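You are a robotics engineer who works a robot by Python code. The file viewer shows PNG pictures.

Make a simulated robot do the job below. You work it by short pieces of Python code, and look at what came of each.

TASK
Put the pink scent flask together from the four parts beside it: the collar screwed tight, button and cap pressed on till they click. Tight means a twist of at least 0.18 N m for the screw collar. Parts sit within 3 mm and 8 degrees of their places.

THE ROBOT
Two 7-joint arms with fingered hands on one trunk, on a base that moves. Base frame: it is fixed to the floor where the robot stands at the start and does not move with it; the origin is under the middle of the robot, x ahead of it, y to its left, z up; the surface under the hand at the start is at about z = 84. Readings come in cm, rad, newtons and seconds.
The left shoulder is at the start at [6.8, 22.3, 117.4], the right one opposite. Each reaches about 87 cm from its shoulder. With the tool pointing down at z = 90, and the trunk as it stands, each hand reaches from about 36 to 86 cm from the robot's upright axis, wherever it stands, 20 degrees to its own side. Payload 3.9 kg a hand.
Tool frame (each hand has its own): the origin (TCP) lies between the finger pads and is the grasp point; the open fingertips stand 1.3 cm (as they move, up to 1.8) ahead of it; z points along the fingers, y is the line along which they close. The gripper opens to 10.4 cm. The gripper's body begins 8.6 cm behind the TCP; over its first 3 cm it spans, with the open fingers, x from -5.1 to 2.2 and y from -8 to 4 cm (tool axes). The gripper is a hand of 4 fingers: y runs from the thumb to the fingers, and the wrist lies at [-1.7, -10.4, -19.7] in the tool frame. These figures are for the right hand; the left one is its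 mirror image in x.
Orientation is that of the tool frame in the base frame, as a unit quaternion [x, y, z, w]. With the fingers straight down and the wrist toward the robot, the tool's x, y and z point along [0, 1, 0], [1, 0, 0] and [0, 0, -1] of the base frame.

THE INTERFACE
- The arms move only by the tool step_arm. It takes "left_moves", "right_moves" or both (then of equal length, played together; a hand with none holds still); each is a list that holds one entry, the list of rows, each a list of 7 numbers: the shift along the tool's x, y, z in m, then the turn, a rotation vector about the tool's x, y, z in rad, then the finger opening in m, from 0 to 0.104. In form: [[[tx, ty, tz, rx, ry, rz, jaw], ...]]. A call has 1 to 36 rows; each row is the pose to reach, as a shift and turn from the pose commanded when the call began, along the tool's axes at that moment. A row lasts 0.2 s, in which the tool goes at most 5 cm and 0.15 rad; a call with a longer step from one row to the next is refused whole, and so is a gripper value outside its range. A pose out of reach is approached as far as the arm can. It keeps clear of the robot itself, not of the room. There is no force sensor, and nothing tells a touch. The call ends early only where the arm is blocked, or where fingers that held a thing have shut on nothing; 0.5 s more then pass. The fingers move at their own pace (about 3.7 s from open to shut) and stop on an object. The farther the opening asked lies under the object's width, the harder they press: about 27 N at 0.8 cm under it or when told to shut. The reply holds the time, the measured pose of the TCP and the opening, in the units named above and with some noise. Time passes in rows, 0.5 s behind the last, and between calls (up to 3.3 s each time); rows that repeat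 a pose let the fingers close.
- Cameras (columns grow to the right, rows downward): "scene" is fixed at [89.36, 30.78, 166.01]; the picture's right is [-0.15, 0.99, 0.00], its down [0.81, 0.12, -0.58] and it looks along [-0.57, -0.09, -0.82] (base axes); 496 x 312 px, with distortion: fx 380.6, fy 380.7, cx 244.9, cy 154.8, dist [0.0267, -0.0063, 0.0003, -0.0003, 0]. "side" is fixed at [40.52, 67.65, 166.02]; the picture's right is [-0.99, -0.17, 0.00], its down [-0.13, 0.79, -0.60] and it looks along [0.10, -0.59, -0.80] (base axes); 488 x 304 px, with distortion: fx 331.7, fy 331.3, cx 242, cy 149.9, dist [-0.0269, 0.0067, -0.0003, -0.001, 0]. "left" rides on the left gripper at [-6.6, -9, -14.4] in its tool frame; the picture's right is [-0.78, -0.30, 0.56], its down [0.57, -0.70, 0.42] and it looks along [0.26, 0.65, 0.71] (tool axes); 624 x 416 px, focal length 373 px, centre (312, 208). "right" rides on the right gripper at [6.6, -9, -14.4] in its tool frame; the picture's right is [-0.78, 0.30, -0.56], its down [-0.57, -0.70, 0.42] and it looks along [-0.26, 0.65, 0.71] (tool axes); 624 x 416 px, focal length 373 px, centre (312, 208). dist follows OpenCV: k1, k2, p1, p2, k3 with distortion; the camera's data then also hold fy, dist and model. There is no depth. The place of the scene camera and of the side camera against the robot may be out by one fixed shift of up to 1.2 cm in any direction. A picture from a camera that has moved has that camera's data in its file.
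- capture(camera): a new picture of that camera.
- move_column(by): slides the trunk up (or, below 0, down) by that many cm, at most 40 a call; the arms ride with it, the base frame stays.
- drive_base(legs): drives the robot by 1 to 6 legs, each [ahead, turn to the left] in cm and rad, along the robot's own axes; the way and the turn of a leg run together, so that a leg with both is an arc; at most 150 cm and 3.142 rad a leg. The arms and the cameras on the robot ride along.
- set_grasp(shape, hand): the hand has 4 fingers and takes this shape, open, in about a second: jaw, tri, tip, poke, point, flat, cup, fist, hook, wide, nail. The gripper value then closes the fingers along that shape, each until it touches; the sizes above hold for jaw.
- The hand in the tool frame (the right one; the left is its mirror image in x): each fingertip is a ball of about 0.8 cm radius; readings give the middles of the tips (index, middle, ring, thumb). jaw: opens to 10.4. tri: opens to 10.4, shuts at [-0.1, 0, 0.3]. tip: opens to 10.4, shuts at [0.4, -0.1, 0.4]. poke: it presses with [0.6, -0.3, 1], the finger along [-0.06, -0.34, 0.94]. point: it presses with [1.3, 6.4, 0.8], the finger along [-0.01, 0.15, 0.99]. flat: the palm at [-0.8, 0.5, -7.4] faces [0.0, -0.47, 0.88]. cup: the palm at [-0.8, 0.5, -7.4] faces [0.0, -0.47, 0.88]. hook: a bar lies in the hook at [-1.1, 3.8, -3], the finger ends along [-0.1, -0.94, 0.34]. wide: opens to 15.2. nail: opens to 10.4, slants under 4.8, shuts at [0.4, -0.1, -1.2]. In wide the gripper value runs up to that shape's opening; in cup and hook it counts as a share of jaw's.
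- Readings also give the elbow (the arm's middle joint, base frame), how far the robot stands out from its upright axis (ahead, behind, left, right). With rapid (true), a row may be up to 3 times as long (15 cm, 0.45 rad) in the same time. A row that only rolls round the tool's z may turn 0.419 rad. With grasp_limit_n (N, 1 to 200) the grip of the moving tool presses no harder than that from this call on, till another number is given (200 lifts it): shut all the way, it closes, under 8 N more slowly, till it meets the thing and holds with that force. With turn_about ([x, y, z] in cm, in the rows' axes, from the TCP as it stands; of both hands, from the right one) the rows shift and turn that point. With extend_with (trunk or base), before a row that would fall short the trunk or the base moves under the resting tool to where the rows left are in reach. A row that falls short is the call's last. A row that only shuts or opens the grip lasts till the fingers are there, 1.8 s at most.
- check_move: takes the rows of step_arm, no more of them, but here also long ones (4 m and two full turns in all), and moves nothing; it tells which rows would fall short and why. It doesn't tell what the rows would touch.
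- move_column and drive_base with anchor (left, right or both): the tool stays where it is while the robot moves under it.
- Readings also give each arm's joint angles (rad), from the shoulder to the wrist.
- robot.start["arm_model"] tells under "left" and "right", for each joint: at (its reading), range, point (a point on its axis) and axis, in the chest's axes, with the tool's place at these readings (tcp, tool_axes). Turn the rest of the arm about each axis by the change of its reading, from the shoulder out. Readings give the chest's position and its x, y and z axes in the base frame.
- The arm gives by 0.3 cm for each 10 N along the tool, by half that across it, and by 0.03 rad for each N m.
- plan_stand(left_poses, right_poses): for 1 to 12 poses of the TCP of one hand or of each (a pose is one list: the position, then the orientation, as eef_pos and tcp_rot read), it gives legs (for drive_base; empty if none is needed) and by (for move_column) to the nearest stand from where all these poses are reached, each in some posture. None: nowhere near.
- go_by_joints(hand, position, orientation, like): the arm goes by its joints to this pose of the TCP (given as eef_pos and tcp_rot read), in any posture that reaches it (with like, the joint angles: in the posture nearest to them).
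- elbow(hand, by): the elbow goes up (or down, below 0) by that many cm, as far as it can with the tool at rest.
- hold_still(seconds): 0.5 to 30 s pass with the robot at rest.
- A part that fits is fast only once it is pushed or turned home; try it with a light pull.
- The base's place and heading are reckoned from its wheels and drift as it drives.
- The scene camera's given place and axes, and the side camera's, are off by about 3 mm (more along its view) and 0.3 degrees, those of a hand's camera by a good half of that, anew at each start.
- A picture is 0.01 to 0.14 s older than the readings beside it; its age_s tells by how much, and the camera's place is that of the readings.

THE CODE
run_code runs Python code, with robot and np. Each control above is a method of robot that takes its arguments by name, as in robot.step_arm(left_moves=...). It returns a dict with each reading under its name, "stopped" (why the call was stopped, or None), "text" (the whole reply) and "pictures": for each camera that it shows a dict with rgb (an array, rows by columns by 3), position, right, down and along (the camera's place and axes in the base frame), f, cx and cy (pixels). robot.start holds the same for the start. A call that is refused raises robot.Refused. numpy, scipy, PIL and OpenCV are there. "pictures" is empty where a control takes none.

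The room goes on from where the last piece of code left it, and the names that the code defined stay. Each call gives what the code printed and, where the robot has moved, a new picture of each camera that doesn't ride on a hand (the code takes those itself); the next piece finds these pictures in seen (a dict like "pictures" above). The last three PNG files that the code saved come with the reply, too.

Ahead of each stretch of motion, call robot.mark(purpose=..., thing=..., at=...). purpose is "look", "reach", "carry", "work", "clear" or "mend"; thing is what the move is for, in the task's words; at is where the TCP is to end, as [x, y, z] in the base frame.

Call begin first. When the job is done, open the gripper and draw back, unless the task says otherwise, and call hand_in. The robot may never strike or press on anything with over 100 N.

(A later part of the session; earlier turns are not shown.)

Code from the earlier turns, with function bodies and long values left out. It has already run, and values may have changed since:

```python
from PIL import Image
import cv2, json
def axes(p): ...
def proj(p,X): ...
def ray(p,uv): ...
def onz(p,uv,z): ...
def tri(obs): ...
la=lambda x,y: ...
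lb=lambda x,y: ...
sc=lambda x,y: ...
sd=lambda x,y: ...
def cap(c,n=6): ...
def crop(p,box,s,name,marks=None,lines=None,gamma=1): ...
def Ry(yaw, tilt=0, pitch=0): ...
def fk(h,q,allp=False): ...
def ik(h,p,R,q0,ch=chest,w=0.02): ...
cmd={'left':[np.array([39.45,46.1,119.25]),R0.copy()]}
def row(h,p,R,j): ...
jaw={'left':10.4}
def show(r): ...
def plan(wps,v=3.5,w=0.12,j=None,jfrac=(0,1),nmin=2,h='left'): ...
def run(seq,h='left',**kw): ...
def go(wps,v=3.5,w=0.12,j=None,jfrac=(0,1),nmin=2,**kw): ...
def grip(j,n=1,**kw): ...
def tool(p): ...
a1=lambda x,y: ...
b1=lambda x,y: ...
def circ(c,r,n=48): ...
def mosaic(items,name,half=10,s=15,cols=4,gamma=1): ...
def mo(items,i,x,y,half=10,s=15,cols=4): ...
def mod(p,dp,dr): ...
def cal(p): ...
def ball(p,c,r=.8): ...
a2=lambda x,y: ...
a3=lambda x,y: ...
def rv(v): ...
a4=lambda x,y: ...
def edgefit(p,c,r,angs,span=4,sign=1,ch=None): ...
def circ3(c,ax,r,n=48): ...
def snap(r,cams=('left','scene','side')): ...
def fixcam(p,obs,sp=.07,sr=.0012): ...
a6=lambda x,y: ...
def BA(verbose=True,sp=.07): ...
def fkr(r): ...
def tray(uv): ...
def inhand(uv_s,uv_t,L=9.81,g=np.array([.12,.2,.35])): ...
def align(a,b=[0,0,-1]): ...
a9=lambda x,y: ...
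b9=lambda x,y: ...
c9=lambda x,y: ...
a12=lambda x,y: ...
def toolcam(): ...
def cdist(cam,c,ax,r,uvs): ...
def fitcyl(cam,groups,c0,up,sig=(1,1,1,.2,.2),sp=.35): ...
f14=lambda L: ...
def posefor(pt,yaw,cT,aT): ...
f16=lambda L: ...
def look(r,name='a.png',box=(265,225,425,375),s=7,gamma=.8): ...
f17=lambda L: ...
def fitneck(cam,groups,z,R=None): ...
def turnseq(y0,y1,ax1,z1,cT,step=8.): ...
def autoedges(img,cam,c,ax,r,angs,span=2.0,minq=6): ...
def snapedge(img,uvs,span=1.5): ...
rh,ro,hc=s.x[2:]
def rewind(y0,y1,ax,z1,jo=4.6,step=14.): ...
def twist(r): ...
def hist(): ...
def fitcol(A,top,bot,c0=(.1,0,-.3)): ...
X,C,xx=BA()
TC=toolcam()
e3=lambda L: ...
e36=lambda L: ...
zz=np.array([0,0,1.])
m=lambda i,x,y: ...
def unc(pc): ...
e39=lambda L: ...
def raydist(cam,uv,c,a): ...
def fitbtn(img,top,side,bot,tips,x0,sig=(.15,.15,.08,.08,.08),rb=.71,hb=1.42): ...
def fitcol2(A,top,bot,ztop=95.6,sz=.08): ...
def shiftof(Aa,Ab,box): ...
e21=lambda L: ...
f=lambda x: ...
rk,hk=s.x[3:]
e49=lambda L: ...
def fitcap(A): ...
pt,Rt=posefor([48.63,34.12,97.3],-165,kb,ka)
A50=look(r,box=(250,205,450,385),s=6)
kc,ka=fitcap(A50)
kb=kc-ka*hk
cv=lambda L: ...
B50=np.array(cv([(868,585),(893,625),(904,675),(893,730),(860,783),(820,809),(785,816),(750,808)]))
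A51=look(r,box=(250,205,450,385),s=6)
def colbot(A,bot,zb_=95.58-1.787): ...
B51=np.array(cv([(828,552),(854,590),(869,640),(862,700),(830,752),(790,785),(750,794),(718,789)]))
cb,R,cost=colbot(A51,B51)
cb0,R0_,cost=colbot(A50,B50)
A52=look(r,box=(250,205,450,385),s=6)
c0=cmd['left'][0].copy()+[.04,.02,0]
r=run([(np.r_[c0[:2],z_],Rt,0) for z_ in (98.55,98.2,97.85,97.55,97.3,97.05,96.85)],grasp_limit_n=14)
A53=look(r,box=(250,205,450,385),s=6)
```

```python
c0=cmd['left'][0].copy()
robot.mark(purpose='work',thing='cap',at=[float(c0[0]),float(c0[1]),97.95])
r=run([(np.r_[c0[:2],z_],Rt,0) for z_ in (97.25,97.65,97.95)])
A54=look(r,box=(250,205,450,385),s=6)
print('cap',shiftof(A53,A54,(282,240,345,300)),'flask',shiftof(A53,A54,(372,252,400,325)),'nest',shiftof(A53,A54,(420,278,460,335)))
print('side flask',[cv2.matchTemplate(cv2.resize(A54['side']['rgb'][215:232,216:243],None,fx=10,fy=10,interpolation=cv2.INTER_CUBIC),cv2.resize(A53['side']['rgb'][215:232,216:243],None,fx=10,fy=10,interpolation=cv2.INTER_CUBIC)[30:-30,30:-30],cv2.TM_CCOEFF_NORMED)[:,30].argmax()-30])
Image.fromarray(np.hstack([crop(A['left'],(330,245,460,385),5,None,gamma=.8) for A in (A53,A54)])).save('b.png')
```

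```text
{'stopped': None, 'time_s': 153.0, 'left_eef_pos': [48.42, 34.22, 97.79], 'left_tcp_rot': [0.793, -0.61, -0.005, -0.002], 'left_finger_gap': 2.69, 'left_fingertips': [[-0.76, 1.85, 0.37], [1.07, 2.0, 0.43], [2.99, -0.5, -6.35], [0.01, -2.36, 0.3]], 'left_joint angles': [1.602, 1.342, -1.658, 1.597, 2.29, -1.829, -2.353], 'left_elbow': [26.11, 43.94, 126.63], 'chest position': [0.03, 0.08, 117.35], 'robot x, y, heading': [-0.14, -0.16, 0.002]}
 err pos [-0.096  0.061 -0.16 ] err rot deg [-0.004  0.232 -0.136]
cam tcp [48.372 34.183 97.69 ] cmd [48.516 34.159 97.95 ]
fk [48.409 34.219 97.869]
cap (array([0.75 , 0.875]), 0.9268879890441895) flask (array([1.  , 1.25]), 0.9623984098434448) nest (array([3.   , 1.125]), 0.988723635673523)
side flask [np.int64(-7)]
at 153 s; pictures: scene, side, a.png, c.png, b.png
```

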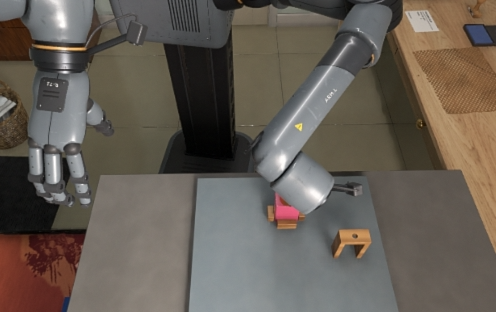

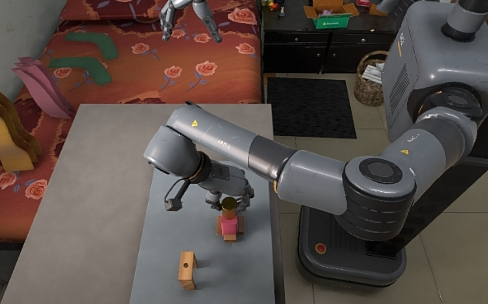

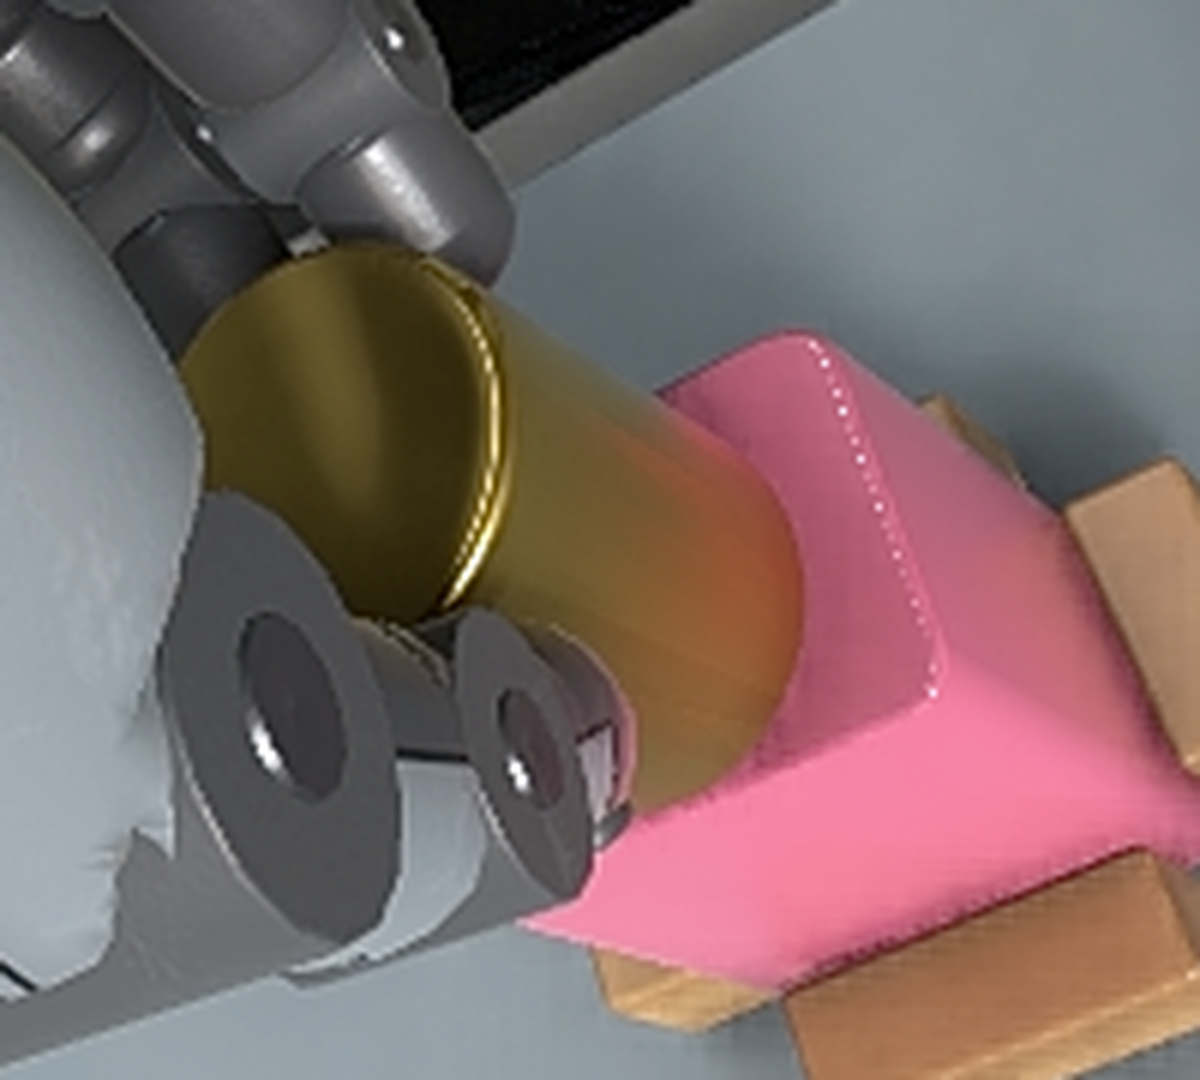

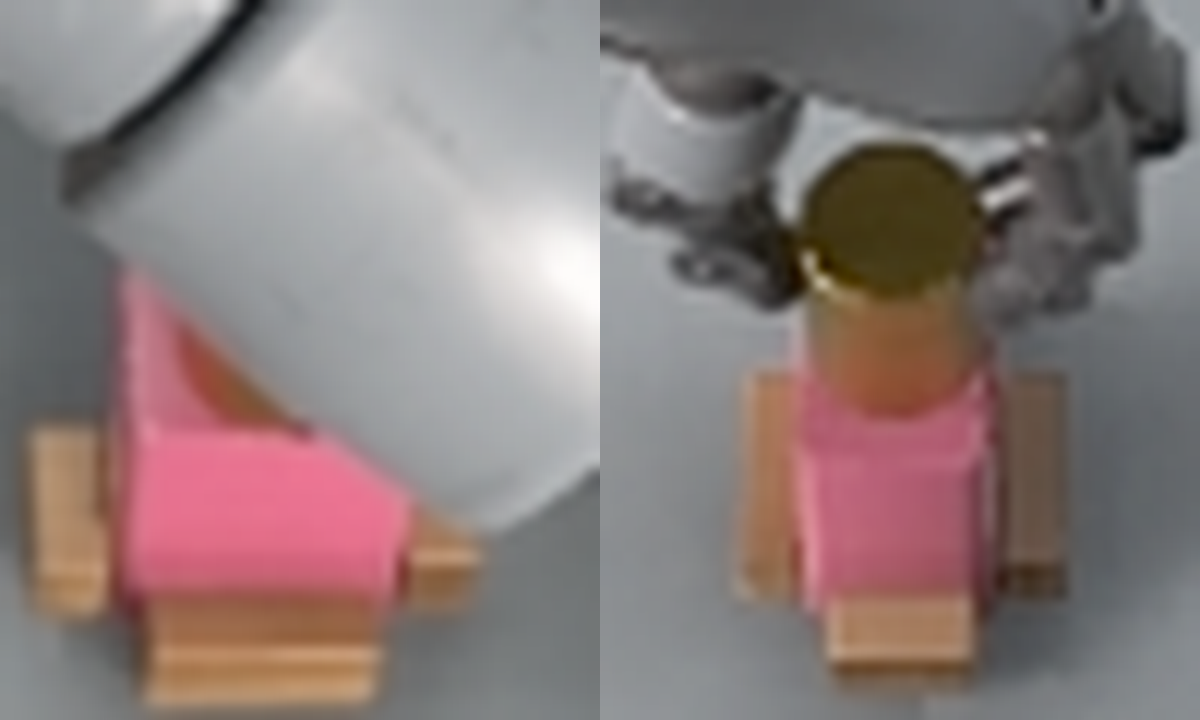

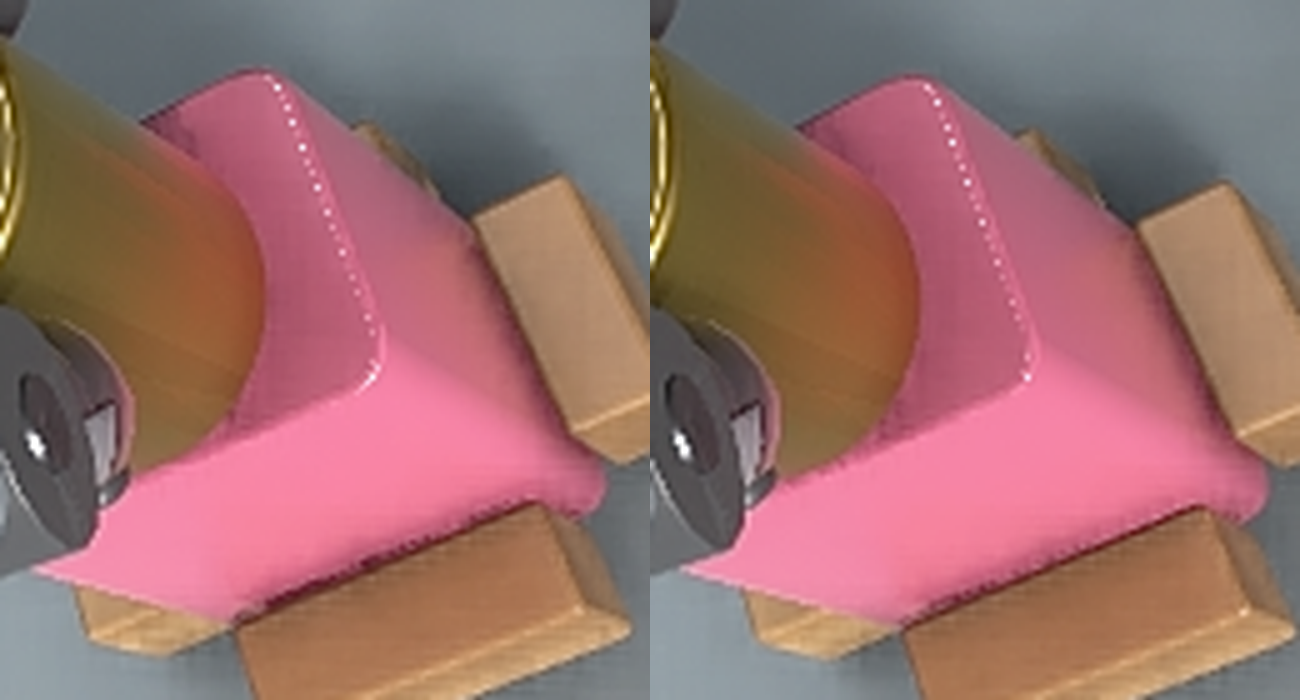

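```python
c0=cmd['left'][0].copy();c1=np.r_[c0[:2],97.45]
robot.mark(purpose='work',thing='cap',at=[float(v) for v in c1])
r=run([(np.r_[c0[:2],97.7],Rt,0),(c1,Rt,0)])
end=np.array([47.5,40,111.])
robot.mark(purpose='clear',thing='cap',at=[float(v) for v in end])
jaw['left']=5.5
seq=[(c1,Rt,5.5)]+plan([(c1+[0,0,4],Rt,2),(end,Ry(-140))],j=8.0)
r=run(seq)
A55=snap(r)
crop(A55['left'],(0,0,624,416),2,'a.png')
Image.fromarray(np.hstack([crop(A55['scene'],(265,170,315,235),12,None,gamma=.8),crop(A55['side'],(205,185,255,250),12,None,gamma=.8)])).save('c.png')
ims=[]
for c_,box in (('scene',(265,170,315,235)),('side',(205,185,255,250))):
    ims.append(crop(A55[c_],box,12,None,gamma=.8,lines=[proj(C[c_],circ(np.array([48.6,34.12,z_]),rk)) for z_ in (93.7,93.7+hk)]))
Image.fromarray(np.hstack(ims)).save('b.png')
```

```text
{'stopped': None, 'time_s': 153.8, 'left_eef_pos': [48.33, 34.19, 97.5], 'left_tcp_rot': [0.793, -0.61, -0.004, -0.003], 'left_finger_gap': 2.69, 'left_fingertips': [[-0.76, 1.85, 0.37], [1.07, 2.0, 0.43], [2.99, -0.5, -6.35], [0.01, -2.36, 0.3]], 'left_joint angles': [1.595, 1.342, -1.658, 1.597, 2.286, -1.824, -2.354], 'left_elbow': [26.27, 44.07, 126.66], 'chest position': [-0.01, 0.06, 117.37], 'robot x, y, heading': [-0.14, -0.16, 0.002]}
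 err pos [-0.186  0.031  0.05 ] err rot deg [ 0.018  0.071 -0.137]
{'stopped': None, 'time_s': 156.9, 'left_eef_pos': [47.46, 40.2, 111.04], 'left_tcp_rot': [0.907, -0.422, 0.001, -0.001], 'left_finger_gap': 7.93, 'left_fingertips': [[-1.11, 4.65, 0.4], [1.09, 4.78, 0.46], [2.96, -0.77, -5.38], [0.05, -4.82, 0.25]], 'left_joint angles': [1.785, 1.524, -1.625, 1.426, 2.48, -2.009, -2.053], 'left_elbow': [21.26, 45.64, 130.0], 'chest position': [0.05, 0.0, 117.34], 'robot x, y, heading': [-0.14, -0.16, 0.002]}
 err pos [-0.04  0.2   0.04] err rot deg [ 0.055 -0.152  0.098]
cam tcp [ 47.544  40.28  110.996] cmd [ 47.5  40.  111. ]
at 157 s; pictures: scene, side, a.png, c.png, b.png
```

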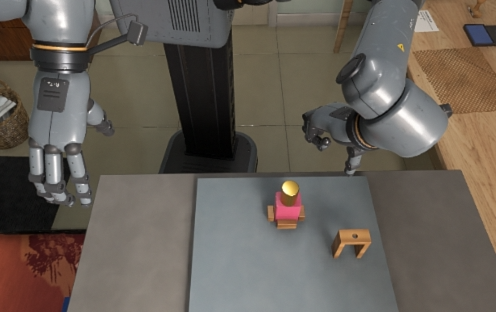

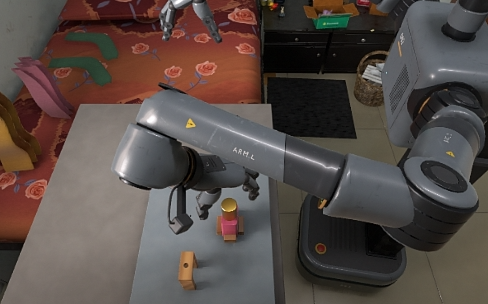

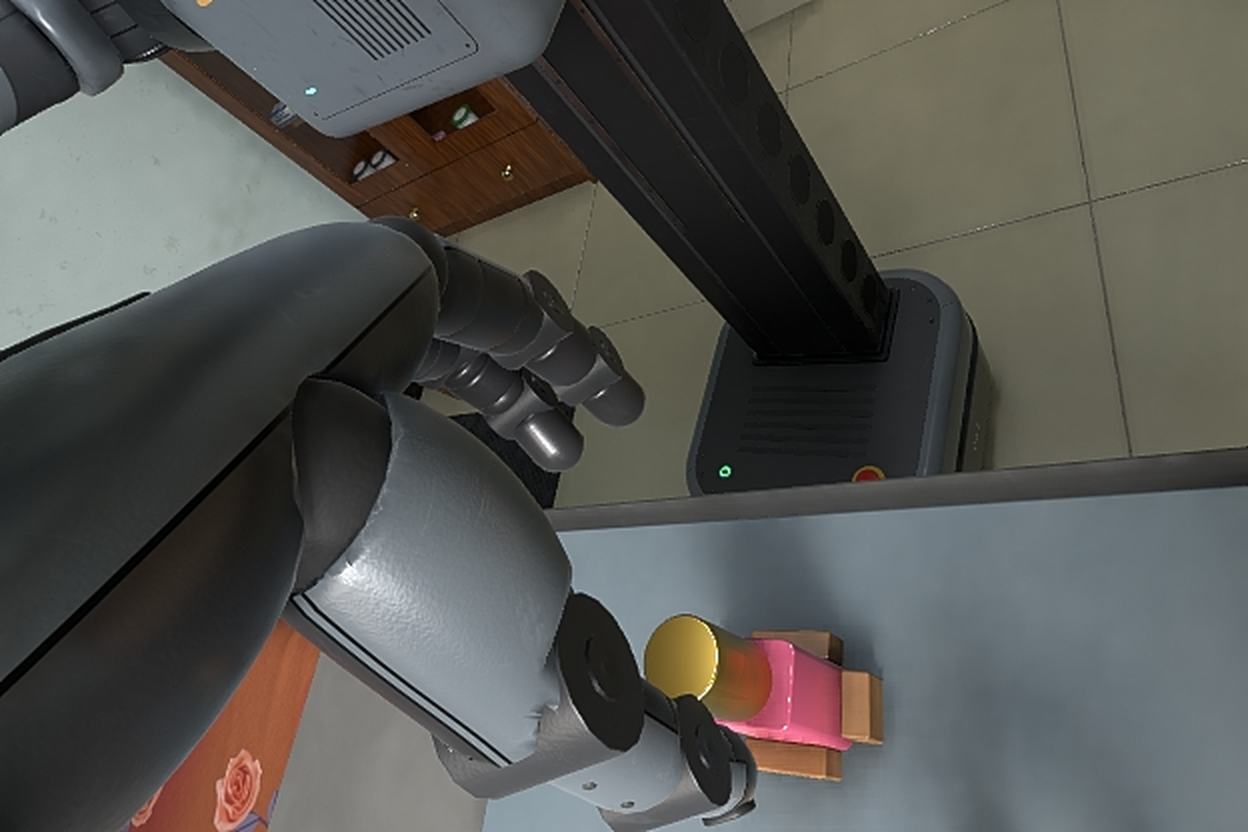

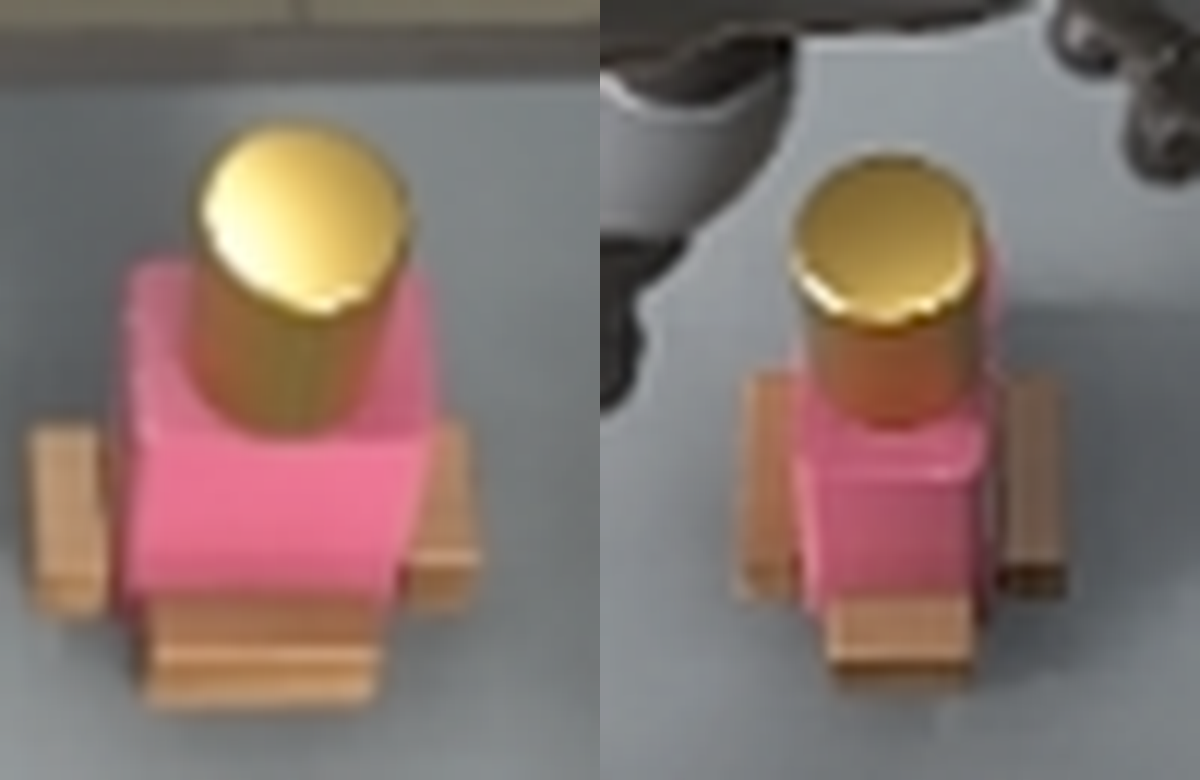

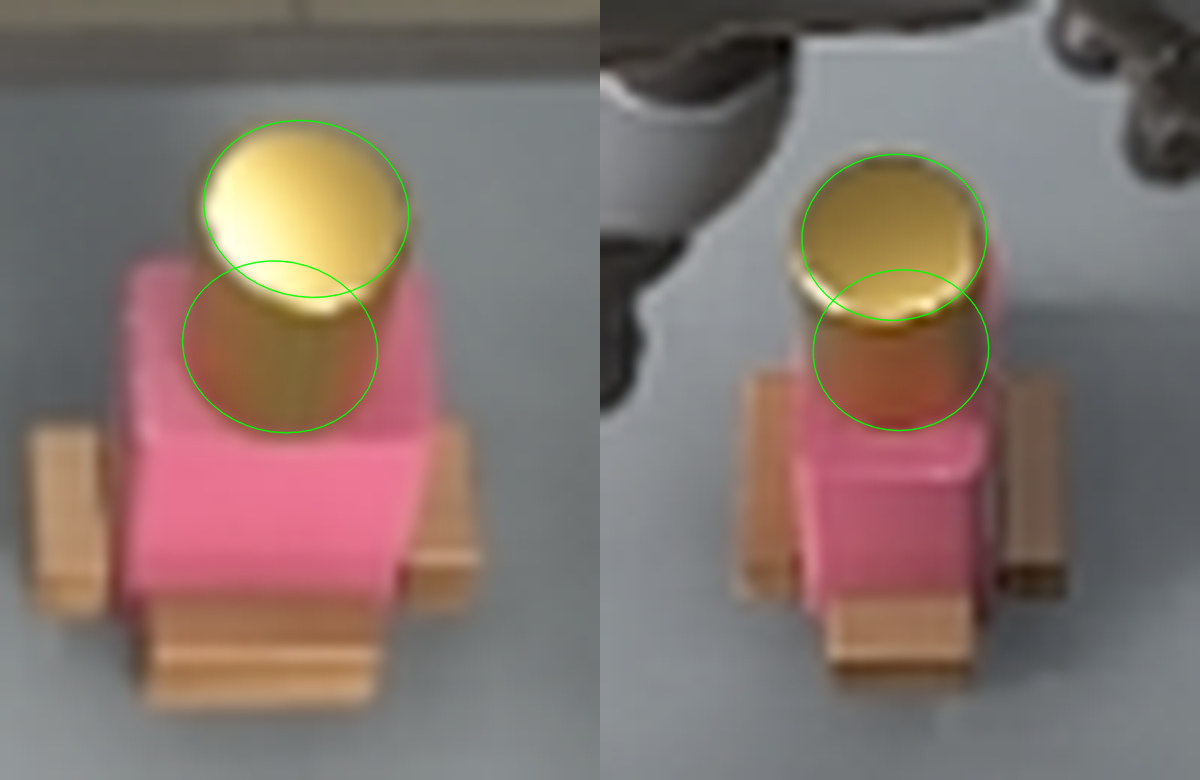

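Request:
hand_in()

```text
Handed in.
```

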